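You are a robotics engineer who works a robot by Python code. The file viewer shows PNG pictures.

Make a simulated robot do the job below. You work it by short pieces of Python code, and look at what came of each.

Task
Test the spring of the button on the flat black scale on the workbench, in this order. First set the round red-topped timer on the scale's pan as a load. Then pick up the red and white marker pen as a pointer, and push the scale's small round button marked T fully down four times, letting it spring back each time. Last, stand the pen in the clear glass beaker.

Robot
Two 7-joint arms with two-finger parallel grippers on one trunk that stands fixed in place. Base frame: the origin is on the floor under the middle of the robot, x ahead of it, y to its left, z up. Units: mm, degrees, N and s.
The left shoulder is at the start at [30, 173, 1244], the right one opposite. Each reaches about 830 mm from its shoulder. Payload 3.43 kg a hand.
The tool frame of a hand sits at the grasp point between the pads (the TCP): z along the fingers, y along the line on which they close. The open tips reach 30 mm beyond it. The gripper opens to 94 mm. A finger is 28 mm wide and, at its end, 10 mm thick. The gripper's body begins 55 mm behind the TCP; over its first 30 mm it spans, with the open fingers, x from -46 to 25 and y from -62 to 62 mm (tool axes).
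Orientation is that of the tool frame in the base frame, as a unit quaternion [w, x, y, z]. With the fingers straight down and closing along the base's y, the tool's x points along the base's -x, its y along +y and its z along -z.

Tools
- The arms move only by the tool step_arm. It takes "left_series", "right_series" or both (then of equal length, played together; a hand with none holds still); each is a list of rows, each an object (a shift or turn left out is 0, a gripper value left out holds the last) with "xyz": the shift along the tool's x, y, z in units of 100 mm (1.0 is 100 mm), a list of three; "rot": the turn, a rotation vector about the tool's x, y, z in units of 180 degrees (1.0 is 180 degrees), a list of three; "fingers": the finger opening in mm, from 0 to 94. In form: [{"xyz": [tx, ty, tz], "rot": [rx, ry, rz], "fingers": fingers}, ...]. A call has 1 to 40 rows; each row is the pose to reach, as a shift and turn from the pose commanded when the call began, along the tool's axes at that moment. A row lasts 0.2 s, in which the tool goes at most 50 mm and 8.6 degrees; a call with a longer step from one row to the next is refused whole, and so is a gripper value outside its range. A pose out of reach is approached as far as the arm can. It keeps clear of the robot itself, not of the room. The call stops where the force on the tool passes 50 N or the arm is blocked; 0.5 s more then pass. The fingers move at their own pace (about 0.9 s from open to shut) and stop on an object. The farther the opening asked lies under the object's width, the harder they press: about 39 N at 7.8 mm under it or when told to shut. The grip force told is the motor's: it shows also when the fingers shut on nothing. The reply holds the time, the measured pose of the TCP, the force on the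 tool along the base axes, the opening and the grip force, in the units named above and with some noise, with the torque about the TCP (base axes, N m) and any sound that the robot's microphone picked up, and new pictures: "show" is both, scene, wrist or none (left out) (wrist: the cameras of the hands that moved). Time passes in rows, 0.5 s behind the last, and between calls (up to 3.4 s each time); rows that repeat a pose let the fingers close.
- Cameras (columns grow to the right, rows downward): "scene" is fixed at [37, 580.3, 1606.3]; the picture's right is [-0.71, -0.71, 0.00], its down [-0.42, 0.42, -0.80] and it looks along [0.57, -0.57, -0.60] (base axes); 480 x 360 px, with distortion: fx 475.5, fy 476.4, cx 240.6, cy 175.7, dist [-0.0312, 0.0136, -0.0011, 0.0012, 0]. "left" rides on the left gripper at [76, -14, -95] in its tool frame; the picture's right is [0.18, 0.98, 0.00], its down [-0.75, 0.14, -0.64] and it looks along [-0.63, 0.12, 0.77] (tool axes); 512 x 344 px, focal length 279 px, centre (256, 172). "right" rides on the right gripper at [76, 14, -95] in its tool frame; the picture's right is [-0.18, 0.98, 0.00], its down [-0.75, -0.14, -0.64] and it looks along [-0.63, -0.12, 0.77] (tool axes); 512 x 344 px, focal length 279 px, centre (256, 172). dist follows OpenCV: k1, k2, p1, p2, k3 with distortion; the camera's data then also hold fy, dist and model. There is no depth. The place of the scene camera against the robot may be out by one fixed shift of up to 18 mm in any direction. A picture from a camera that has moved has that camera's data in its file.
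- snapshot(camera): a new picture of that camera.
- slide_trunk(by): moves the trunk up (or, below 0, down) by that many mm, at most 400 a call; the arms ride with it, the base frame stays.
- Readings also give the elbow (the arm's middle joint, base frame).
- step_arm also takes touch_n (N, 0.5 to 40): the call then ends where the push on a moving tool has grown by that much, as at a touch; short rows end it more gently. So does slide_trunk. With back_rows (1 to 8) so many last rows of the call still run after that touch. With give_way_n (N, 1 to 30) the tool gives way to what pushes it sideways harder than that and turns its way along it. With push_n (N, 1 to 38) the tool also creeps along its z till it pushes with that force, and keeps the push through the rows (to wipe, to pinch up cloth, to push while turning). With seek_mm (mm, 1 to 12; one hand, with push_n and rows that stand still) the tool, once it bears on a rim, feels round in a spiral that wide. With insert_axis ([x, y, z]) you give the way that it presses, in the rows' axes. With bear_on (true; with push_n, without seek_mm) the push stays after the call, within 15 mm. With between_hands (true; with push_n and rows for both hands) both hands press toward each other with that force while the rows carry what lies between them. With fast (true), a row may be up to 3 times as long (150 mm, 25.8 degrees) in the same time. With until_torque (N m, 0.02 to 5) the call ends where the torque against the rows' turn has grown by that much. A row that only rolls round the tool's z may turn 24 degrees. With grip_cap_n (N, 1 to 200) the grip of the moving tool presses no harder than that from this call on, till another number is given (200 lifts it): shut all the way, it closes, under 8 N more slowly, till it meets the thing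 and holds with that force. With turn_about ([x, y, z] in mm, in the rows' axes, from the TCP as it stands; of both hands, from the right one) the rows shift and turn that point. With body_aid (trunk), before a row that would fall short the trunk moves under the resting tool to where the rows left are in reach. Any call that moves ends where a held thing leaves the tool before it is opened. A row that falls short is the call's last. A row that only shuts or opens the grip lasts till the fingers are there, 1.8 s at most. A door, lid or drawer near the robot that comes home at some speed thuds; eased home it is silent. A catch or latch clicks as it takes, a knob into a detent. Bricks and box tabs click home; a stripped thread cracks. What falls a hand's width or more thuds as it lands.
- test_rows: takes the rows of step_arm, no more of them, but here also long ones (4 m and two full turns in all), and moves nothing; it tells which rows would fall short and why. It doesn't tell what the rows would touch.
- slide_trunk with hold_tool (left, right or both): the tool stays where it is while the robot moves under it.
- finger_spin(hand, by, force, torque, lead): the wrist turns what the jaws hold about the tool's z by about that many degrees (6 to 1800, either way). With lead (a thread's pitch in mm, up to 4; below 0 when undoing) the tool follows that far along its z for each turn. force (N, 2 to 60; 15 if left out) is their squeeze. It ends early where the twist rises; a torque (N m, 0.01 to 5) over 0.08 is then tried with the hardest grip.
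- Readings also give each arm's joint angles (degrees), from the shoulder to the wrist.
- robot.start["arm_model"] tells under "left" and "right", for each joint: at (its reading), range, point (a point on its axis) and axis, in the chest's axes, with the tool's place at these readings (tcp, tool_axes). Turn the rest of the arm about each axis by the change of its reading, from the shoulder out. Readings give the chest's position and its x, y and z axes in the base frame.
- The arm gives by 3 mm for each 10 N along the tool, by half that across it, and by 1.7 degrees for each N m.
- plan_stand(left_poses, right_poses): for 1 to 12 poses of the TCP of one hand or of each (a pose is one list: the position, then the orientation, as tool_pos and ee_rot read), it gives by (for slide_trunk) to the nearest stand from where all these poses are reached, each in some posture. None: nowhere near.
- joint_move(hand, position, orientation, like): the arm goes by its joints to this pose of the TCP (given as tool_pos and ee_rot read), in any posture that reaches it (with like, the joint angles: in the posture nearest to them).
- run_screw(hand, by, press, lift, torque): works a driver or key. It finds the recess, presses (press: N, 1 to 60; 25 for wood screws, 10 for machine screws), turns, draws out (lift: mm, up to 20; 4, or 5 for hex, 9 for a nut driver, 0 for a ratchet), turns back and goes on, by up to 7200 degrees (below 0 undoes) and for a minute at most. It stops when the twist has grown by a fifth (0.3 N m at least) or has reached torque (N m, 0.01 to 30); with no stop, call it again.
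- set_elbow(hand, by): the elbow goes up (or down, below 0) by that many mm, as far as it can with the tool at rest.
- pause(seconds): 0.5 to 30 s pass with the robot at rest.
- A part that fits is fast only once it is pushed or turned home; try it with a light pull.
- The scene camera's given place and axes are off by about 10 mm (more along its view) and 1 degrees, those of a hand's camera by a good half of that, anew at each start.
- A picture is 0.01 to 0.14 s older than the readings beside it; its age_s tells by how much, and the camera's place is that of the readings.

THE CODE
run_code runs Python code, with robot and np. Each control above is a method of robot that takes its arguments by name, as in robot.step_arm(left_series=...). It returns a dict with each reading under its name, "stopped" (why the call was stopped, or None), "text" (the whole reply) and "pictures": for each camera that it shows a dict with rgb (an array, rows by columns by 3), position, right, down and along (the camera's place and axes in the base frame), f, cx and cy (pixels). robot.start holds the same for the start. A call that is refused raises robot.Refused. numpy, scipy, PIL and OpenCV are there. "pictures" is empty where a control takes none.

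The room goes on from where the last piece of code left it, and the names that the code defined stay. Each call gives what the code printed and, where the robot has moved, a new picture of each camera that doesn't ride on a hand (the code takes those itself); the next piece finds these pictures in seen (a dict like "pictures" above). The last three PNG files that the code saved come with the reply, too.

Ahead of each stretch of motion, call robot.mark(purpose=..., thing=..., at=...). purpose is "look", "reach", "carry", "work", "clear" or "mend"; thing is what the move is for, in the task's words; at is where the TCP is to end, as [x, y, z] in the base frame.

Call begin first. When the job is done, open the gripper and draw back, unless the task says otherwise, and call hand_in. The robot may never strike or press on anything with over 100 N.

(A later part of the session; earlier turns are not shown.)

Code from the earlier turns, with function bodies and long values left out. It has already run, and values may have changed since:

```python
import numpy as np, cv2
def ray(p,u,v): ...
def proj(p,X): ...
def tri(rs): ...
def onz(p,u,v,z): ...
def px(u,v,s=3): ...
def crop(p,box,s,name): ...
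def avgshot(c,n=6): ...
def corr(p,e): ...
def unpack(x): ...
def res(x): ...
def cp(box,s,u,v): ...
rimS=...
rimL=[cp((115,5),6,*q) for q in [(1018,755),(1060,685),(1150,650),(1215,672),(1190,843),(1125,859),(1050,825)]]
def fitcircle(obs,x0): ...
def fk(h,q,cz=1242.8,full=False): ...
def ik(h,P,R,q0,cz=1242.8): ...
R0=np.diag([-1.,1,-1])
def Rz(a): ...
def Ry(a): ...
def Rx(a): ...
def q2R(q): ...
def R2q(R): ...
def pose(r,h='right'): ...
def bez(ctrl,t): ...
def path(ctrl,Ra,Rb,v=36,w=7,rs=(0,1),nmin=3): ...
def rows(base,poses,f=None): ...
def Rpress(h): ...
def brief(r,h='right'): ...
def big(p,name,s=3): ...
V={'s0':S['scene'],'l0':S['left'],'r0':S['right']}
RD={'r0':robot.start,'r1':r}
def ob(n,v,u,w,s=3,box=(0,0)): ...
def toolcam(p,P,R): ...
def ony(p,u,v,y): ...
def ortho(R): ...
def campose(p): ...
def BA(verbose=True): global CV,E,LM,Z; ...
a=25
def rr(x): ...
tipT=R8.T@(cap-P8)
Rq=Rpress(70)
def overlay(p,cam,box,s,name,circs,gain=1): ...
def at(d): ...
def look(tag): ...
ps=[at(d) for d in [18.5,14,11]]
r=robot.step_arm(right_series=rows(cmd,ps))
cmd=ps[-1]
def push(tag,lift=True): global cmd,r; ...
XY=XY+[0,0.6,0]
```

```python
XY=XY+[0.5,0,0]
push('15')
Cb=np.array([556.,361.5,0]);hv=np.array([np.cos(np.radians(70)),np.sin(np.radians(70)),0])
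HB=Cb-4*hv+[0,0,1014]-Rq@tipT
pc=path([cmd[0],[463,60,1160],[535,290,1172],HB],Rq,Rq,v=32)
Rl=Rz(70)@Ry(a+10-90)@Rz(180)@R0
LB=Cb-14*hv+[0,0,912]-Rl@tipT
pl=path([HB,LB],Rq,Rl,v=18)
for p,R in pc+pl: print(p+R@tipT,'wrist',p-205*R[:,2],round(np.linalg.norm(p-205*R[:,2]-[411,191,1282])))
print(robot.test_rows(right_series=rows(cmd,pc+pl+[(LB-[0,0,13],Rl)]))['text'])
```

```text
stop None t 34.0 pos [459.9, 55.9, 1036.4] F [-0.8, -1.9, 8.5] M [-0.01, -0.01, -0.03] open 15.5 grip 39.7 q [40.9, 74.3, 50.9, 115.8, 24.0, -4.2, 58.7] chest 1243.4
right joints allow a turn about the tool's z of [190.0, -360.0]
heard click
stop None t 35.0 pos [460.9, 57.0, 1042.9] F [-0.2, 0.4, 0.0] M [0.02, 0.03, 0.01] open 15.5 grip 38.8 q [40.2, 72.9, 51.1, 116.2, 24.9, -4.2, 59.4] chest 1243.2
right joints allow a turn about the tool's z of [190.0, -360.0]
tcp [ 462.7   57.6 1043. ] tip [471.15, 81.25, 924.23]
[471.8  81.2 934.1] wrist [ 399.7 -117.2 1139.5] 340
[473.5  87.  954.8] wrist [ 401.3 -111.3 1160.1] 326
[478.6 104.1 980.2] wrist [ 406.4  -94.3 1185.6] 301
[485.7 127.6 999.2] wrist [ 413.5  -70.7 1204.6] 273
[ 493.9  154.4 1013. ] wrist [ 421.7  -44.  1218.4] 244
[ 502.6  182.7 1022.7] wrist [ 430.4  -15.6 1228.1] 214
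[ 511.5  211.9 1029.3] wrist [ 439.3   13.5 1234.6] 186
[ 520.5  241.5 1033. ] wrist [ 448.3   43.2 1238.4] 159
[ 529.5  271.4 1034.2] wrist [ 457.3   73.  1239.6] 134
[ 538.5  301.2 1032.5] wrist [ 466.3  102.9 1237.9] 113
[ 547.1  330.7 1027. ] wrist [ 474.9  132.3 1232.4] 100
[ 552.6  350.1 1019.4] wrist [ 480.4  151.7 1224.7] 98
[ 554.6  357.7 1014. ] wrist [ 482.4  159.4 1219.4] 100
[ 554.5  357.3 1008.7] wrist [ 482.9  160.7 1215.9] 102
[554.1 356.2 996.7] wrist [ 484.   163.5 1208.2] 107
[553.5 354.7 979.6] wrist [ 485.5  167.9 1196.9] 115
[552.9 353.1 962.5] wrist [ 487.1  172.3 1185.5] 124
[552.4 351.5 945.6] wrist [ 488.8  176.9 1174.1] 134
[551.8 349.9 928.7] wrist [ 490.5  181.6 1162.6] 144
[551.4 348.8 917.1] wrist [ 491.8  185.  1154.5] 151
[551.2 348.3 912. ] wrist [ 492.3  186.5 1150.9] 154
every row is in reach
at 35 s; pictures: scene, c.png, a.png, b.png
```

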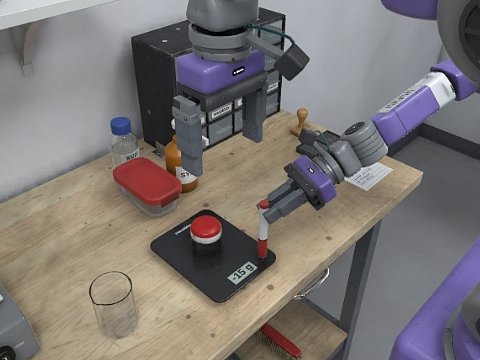

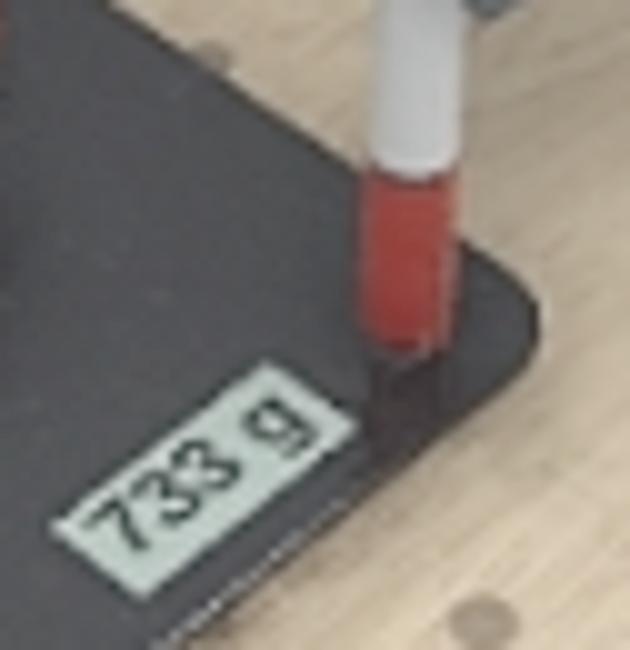

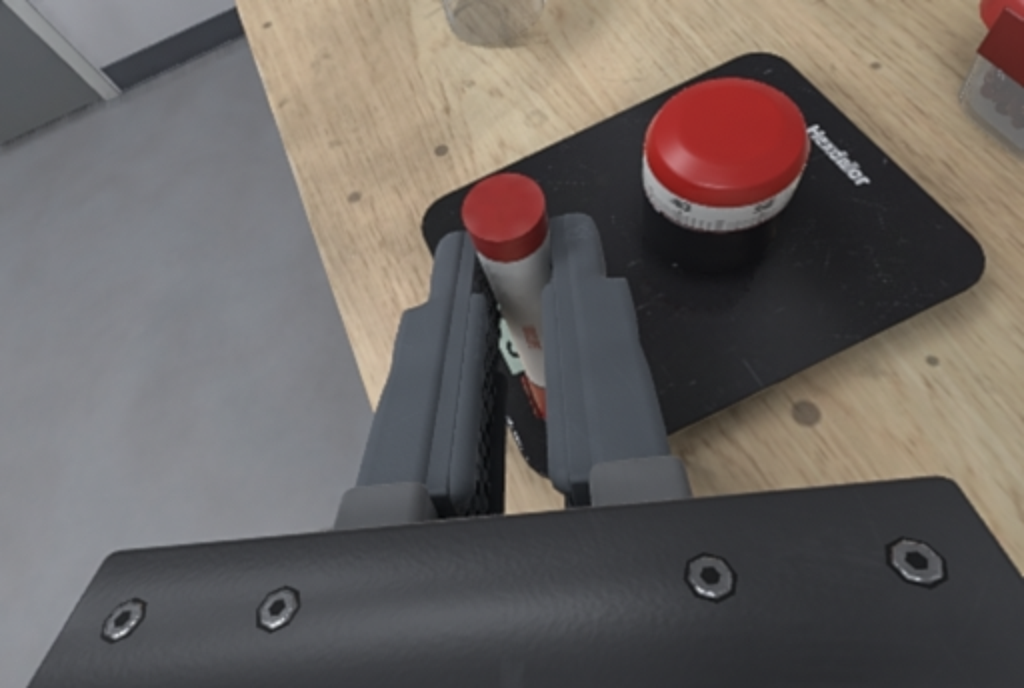

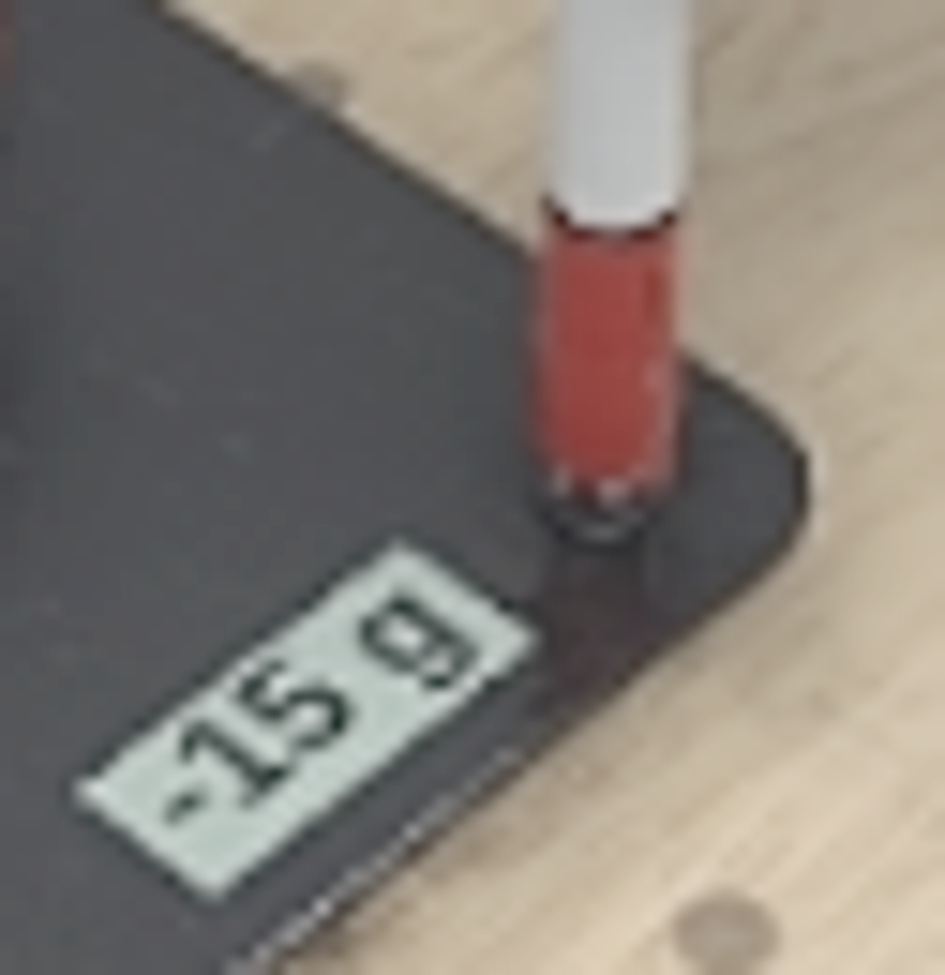

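```python
robot.mark(purpose='carry',thing='red and white marker pen',at=(LB-[0,0,9]).tolist())
r=robot.step_arm(right_series=rows(cmd,pc));brief(r);cmd=pc[-1]
V['r16'],_,_=avgshot('right',4);V['s16'],_,_=avgshot('scene',4);RD['r16']=r
P,R=campose(V['r16']);print(P,P+R@tipT,r['left_tool_pos'],r['left_ft_force'])
cs=[(np.array([556,362.5,994.]),34.5,(0,255,0))]
overlay(V['r16'],corr(V['r16'],E['right']),(180,80,380,280),6,'a.png',cs);big(V['s16'],'b.png')
```

```text
stop None t 38.1 pos [541.9, 332.2, 1131.6] F [0.3, 1.0, -0.9] M [0.02, 0.0, -0.01] open 15.5 grip 39.0 q [-19.5, 75.8, 27.6, 66.4, 48.6, 6.6, 77.5] chest 1243.3
right joints allow a turn about the tool's z of [110.0, -350.0]
[ 544.9  331.5 1131.5] [ 553.5  355.2 1012.7] [397.2, 249.8, 1311.9] [0.8, 0.1, -0.1]
at 38 s; pictures: scene, a.png, b.png
```

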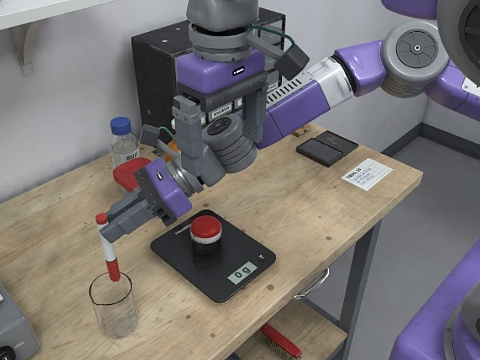

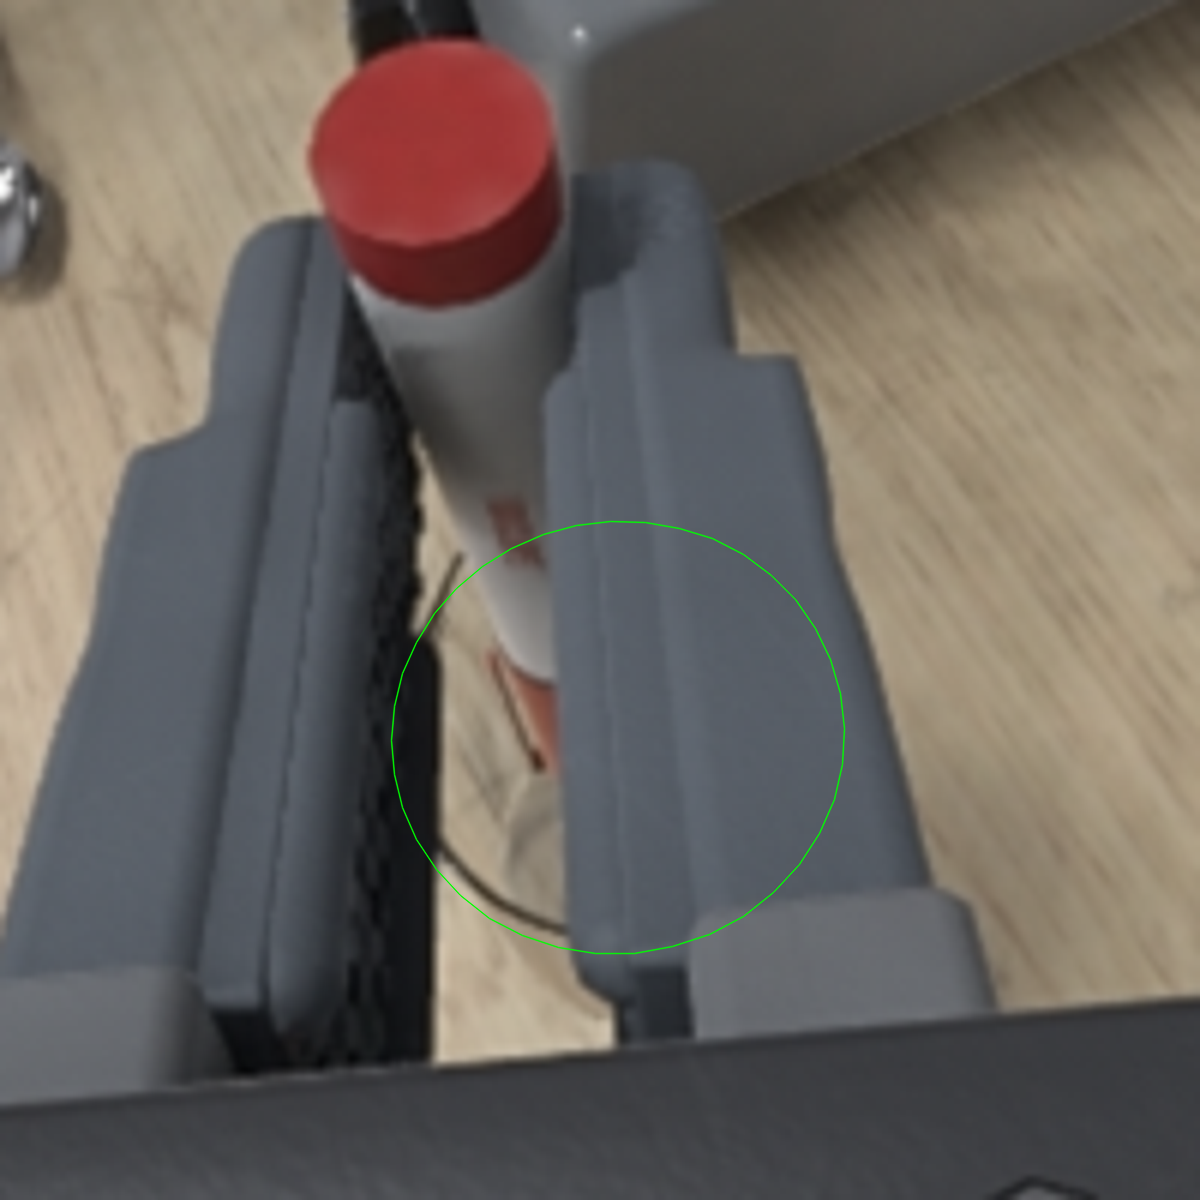

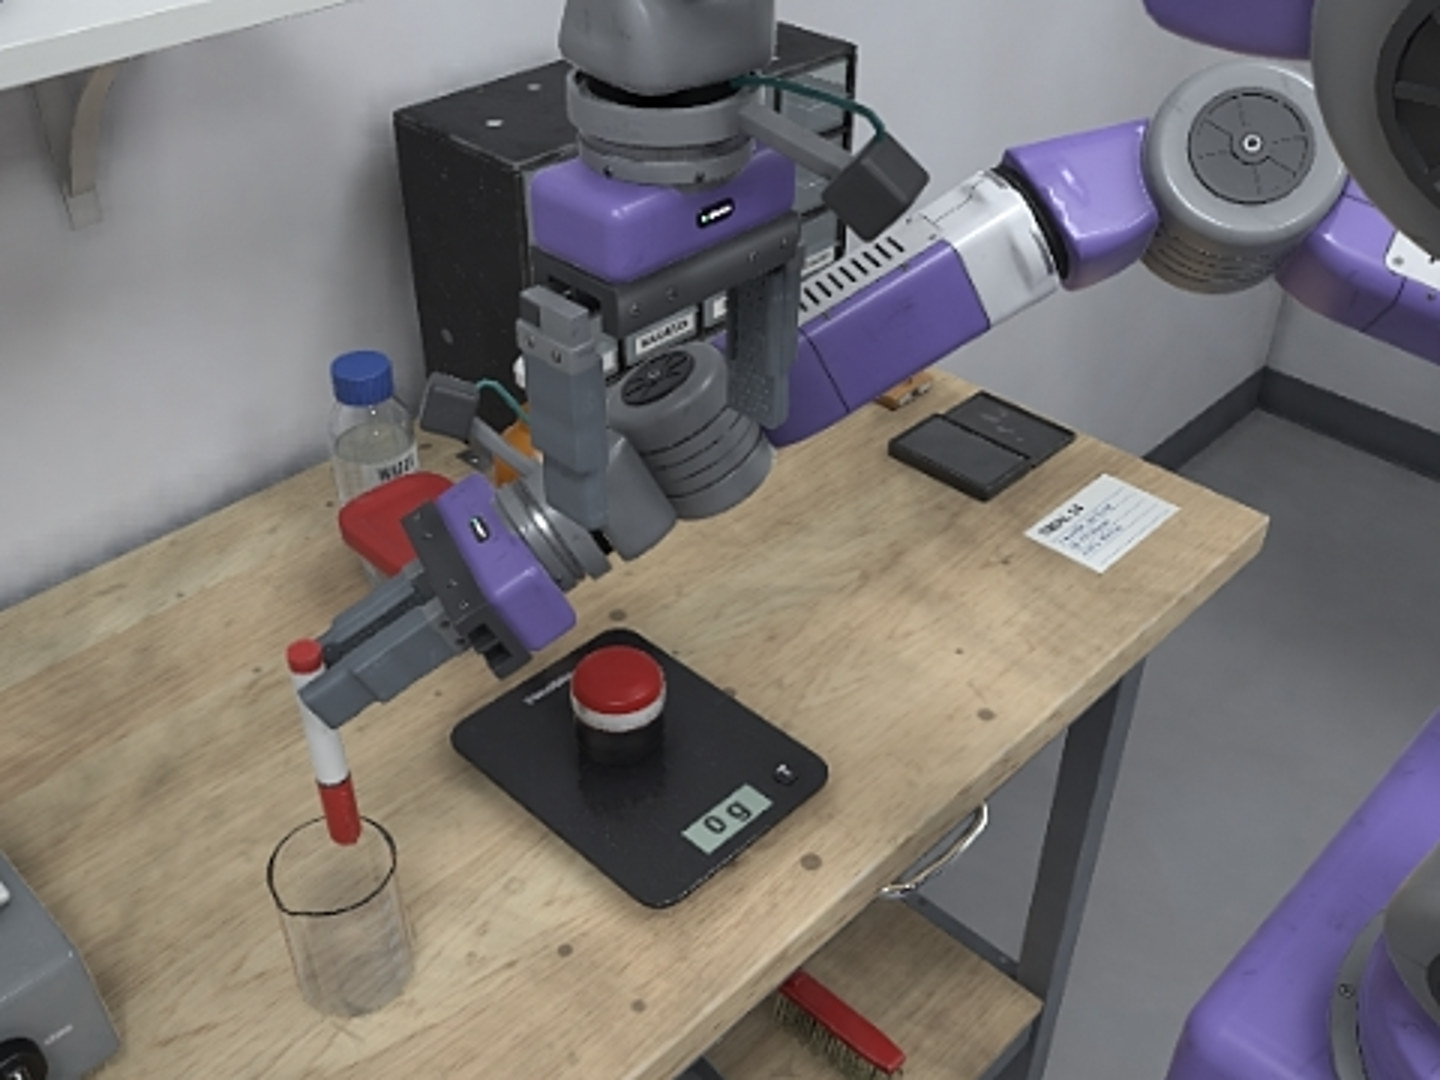

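```python
Cb=np.array([556.,364,0])
Rl=Rz(70)@Ry(a+12-90)@Rz(180)@R0
LB=Cb-14*hv+[0,0,912]-Rl@tipT
pl=path([cmd[0],LB],Rq,Rl,v=20)
t=robot.test_rows(right_series=rows(cmd,pl+[(LB-[0,0,14],Rl)]))['text'];print(t)
assert 'every row is in reach' in t
robot.mark(purpose='carry',thing='red and white marker pen',at=(LB-[0,0,9]).tolist())
r=robot.step_arm(right_series=rows(cmd,pl));brief(r);cmd=pl[-1]
assert r['stopped'] is None and np.linalg.norm(r['right_ft_force'])<2.5
dd=[2,3.6,5,6.2,7.4,8.6,9.8,11,12.2,13.4,14.6]
r=robot.step_arm(right_series=rows(cmd,[(LB-[0,0,d],Rl) for d in dd]),touch_n=2.5);brief(r)
V['r17'],_,_=avgshot('right',4);V['s17'],_,_=avgshot('scene',4);V['l17'],_,_=avgshot('left',4)
P,R=campose(V['r17']);print(LB,P,P+R@tipT)
big(V['r17'],'a.png',2);crop(V['s17'],(65,230,175,350),9,'b.png');crop(V['l17'],(240,75,350,175),9,'c.png')
```

```text
every row is in reach
stop None t 40.0 pos [549.5, 351.3, 1034.6] F [-0.3, -1.2, -0.2] M [-0.01, 0.0, -0.03] open 15.5 grip 38.7 q [-34.9, 88.5, -0.8, 45.2, 47.3, 20.9, 100.9] chest 1243.3
right joints allow a turn about the tool's z of [80.0, -330.0]
stop stopped in row 7 (right hand): the force on the tool changed by as much as was asked; the commanded pose now lies on the row's line, as far along as the tool got t 42.0 pos [549.1, 349.3, 1028.0] F [1.0, -0.1, -0.3] M [0.0, -0.01, -0.02] open 15.5 grip 38.9 q [-34.4, 89.5, -0.3, 44.6, 47.3, 20.6, 100.1] chest 1243.2
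right joints allow a turn about the tool's z of [80.0, -330.0]
stopped in row 7 (right hand) the force on the tool changed by as much as was asked; the commanded pose now lies on the row's line, as far along as the tool got
[ 551.2  350.8 1033.4] [ 550.7  351.  1027.1] [550.8 350.9 905.7]
at 42 s; pictures: scene, a.png, b.png, c.png
```

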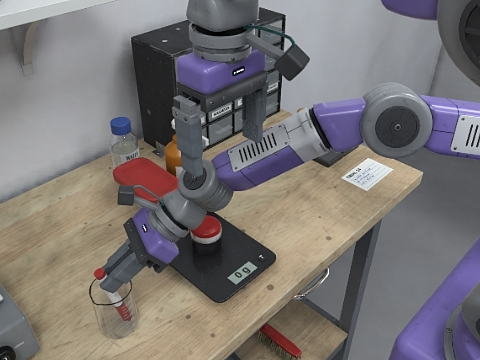

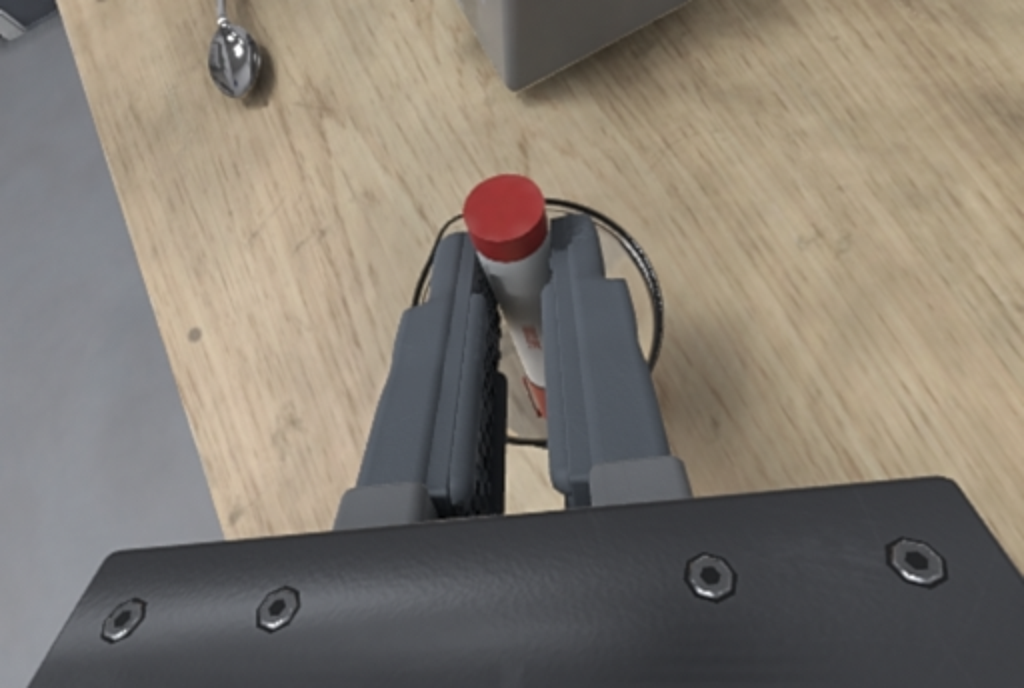

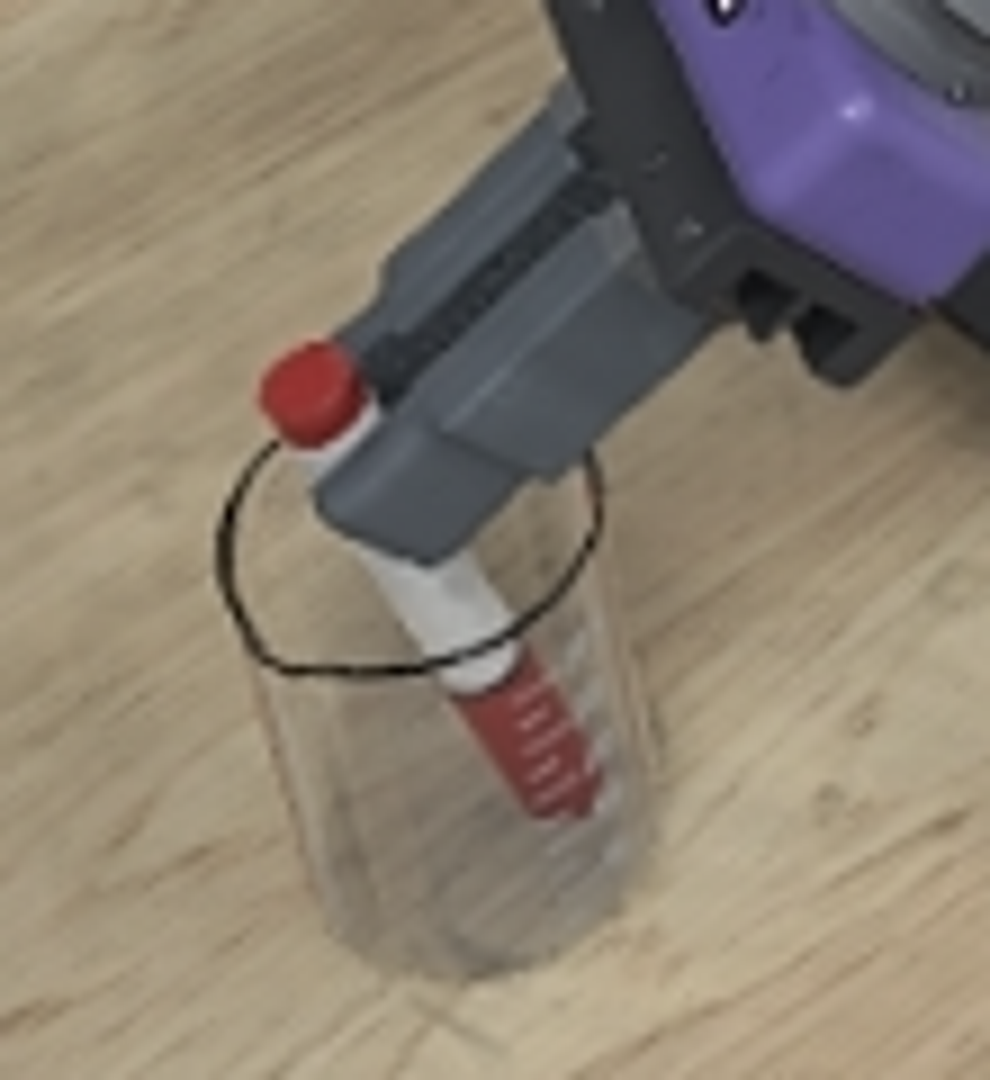

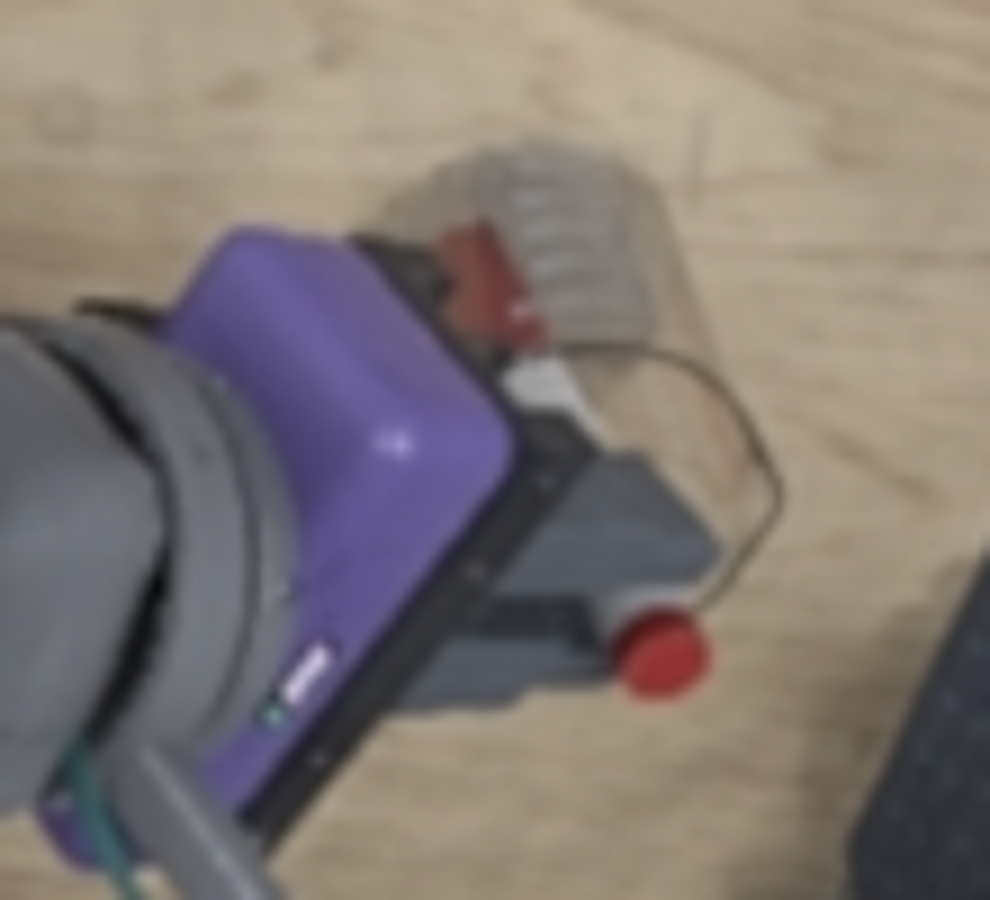

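```python
cmd=(LB-[0,0,7],Rl)
end=np.array([505.,215,1105])
pr=[cmd]+path([cmd[0],cmd[0]-Rl[:,2]*75+[0,0,8],end],Rl,Rl,v=26)
f=[30,30,34]+list(np.linspace(50,94,len(pr)-3))
t=robot.test_rows(right_series=rows(cmd,pr,f))['text'];print(t)
assert 'every row is in reach' in t
robot.mark(purpose='clear',thing='red and white marker pen',at=end.tolist())
r=robot.step_arm(right_series=rows(cmd,pr,f));brief(r);cmd=pr[-1]
V['r18'],_,_=avgshot('right',3);V['s18'],_,_=avgshot('scene',4);V['l18'],_,_=avgshot('left',3)
big(V['r18'],'a.png',2);big(V['s18'],'b.png');big(V['l18'],'c.png',2)
```

```text
every row is in reach
stop None t 44.9 pos [503.0, 212.9, 1104.1] F [0.3, -0.1, -0.6] M [-0.01, -0.03, -0.02] open 93.4 grip 0.0 q [-10.3, 60.1, 23.9, 93.3, 47.5, 3.4, 77.5] chest 1243.2
right joints allow a turn about the tool's z of [120.0, -360.0]
at 45 s; pictures: scene, a.png, b.png, c.png
```

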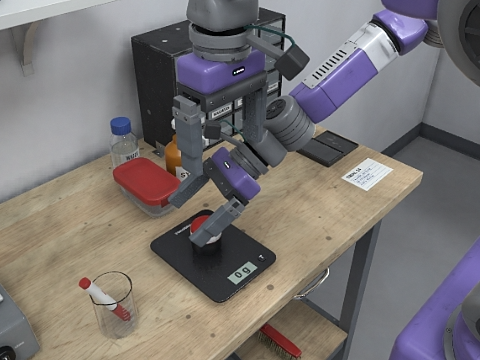

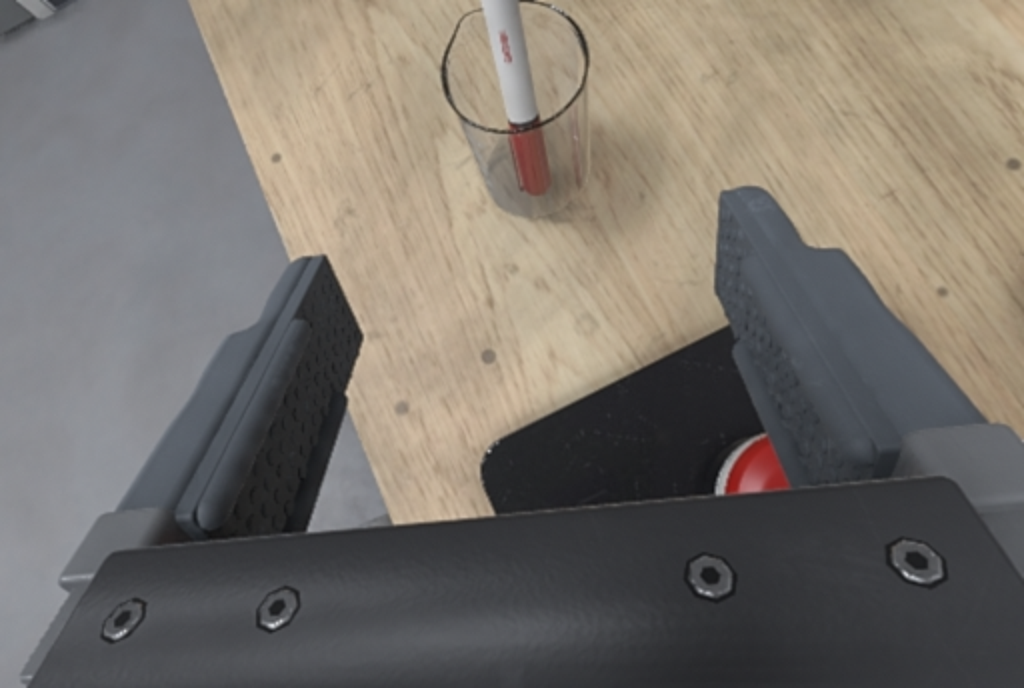

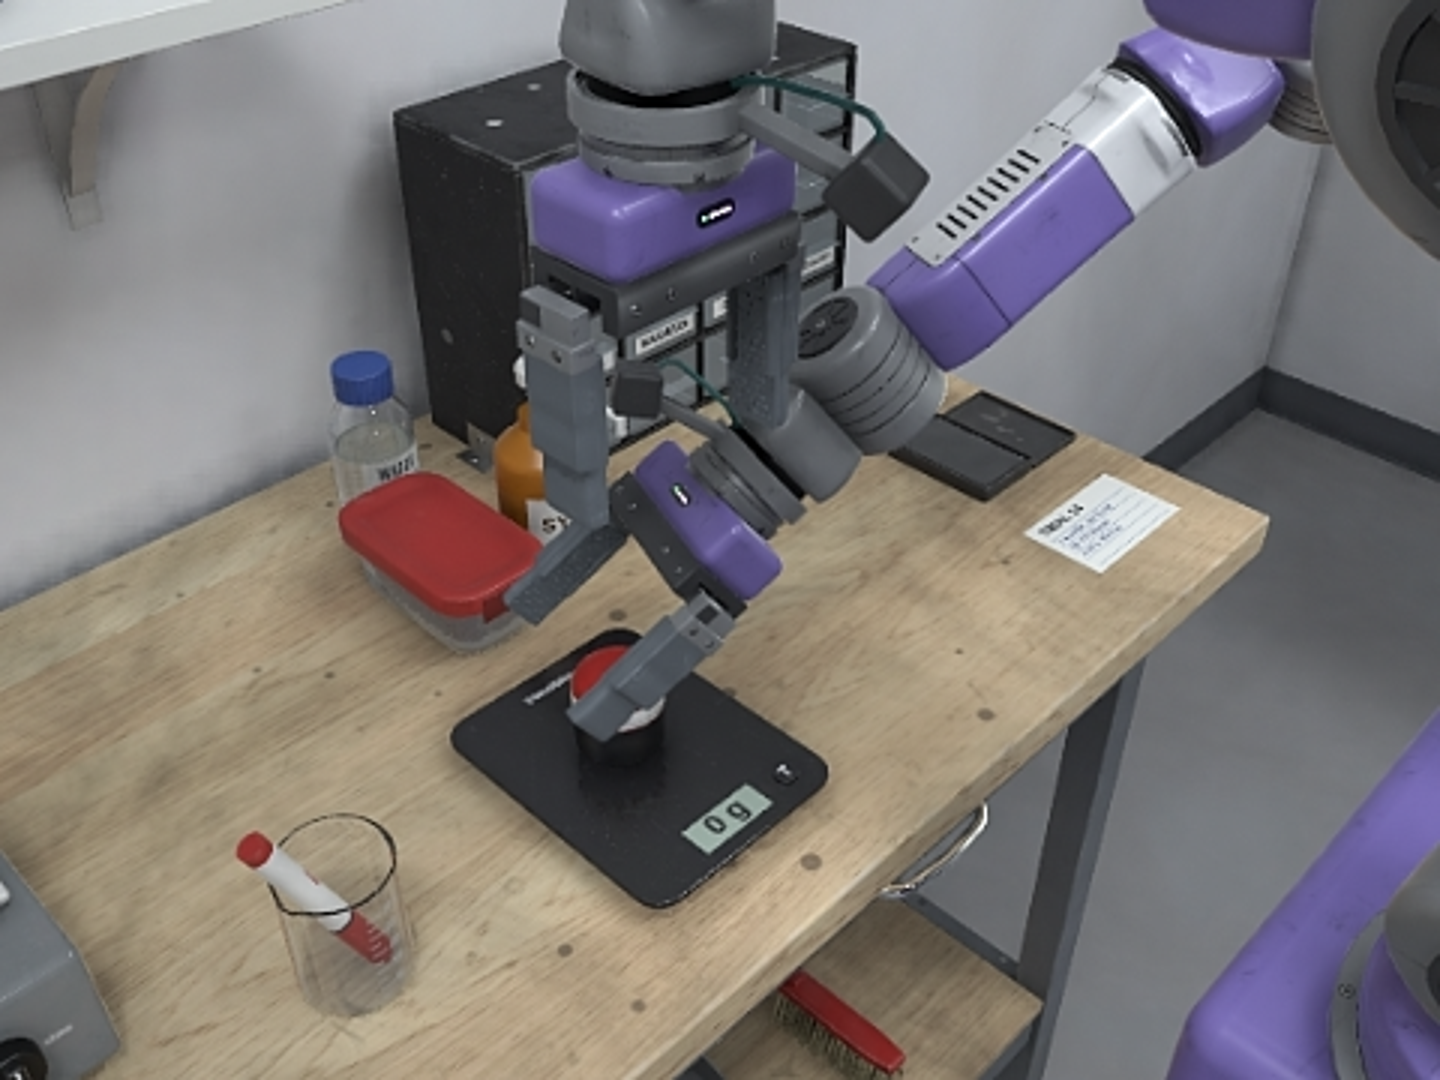

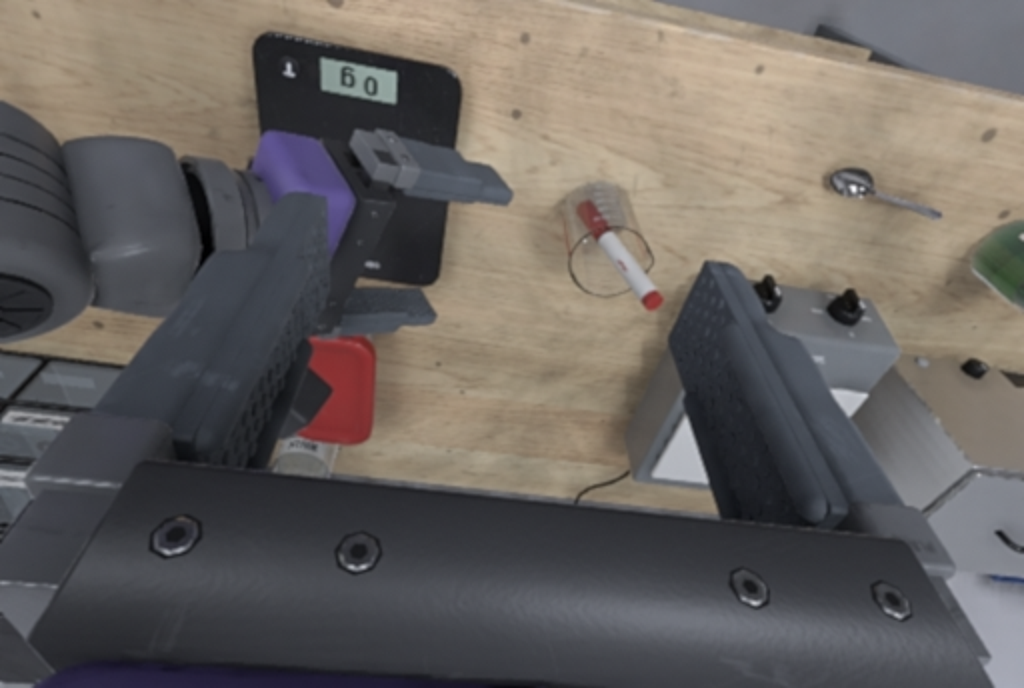

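Request:
hand_in()

```text
Handed in.
```

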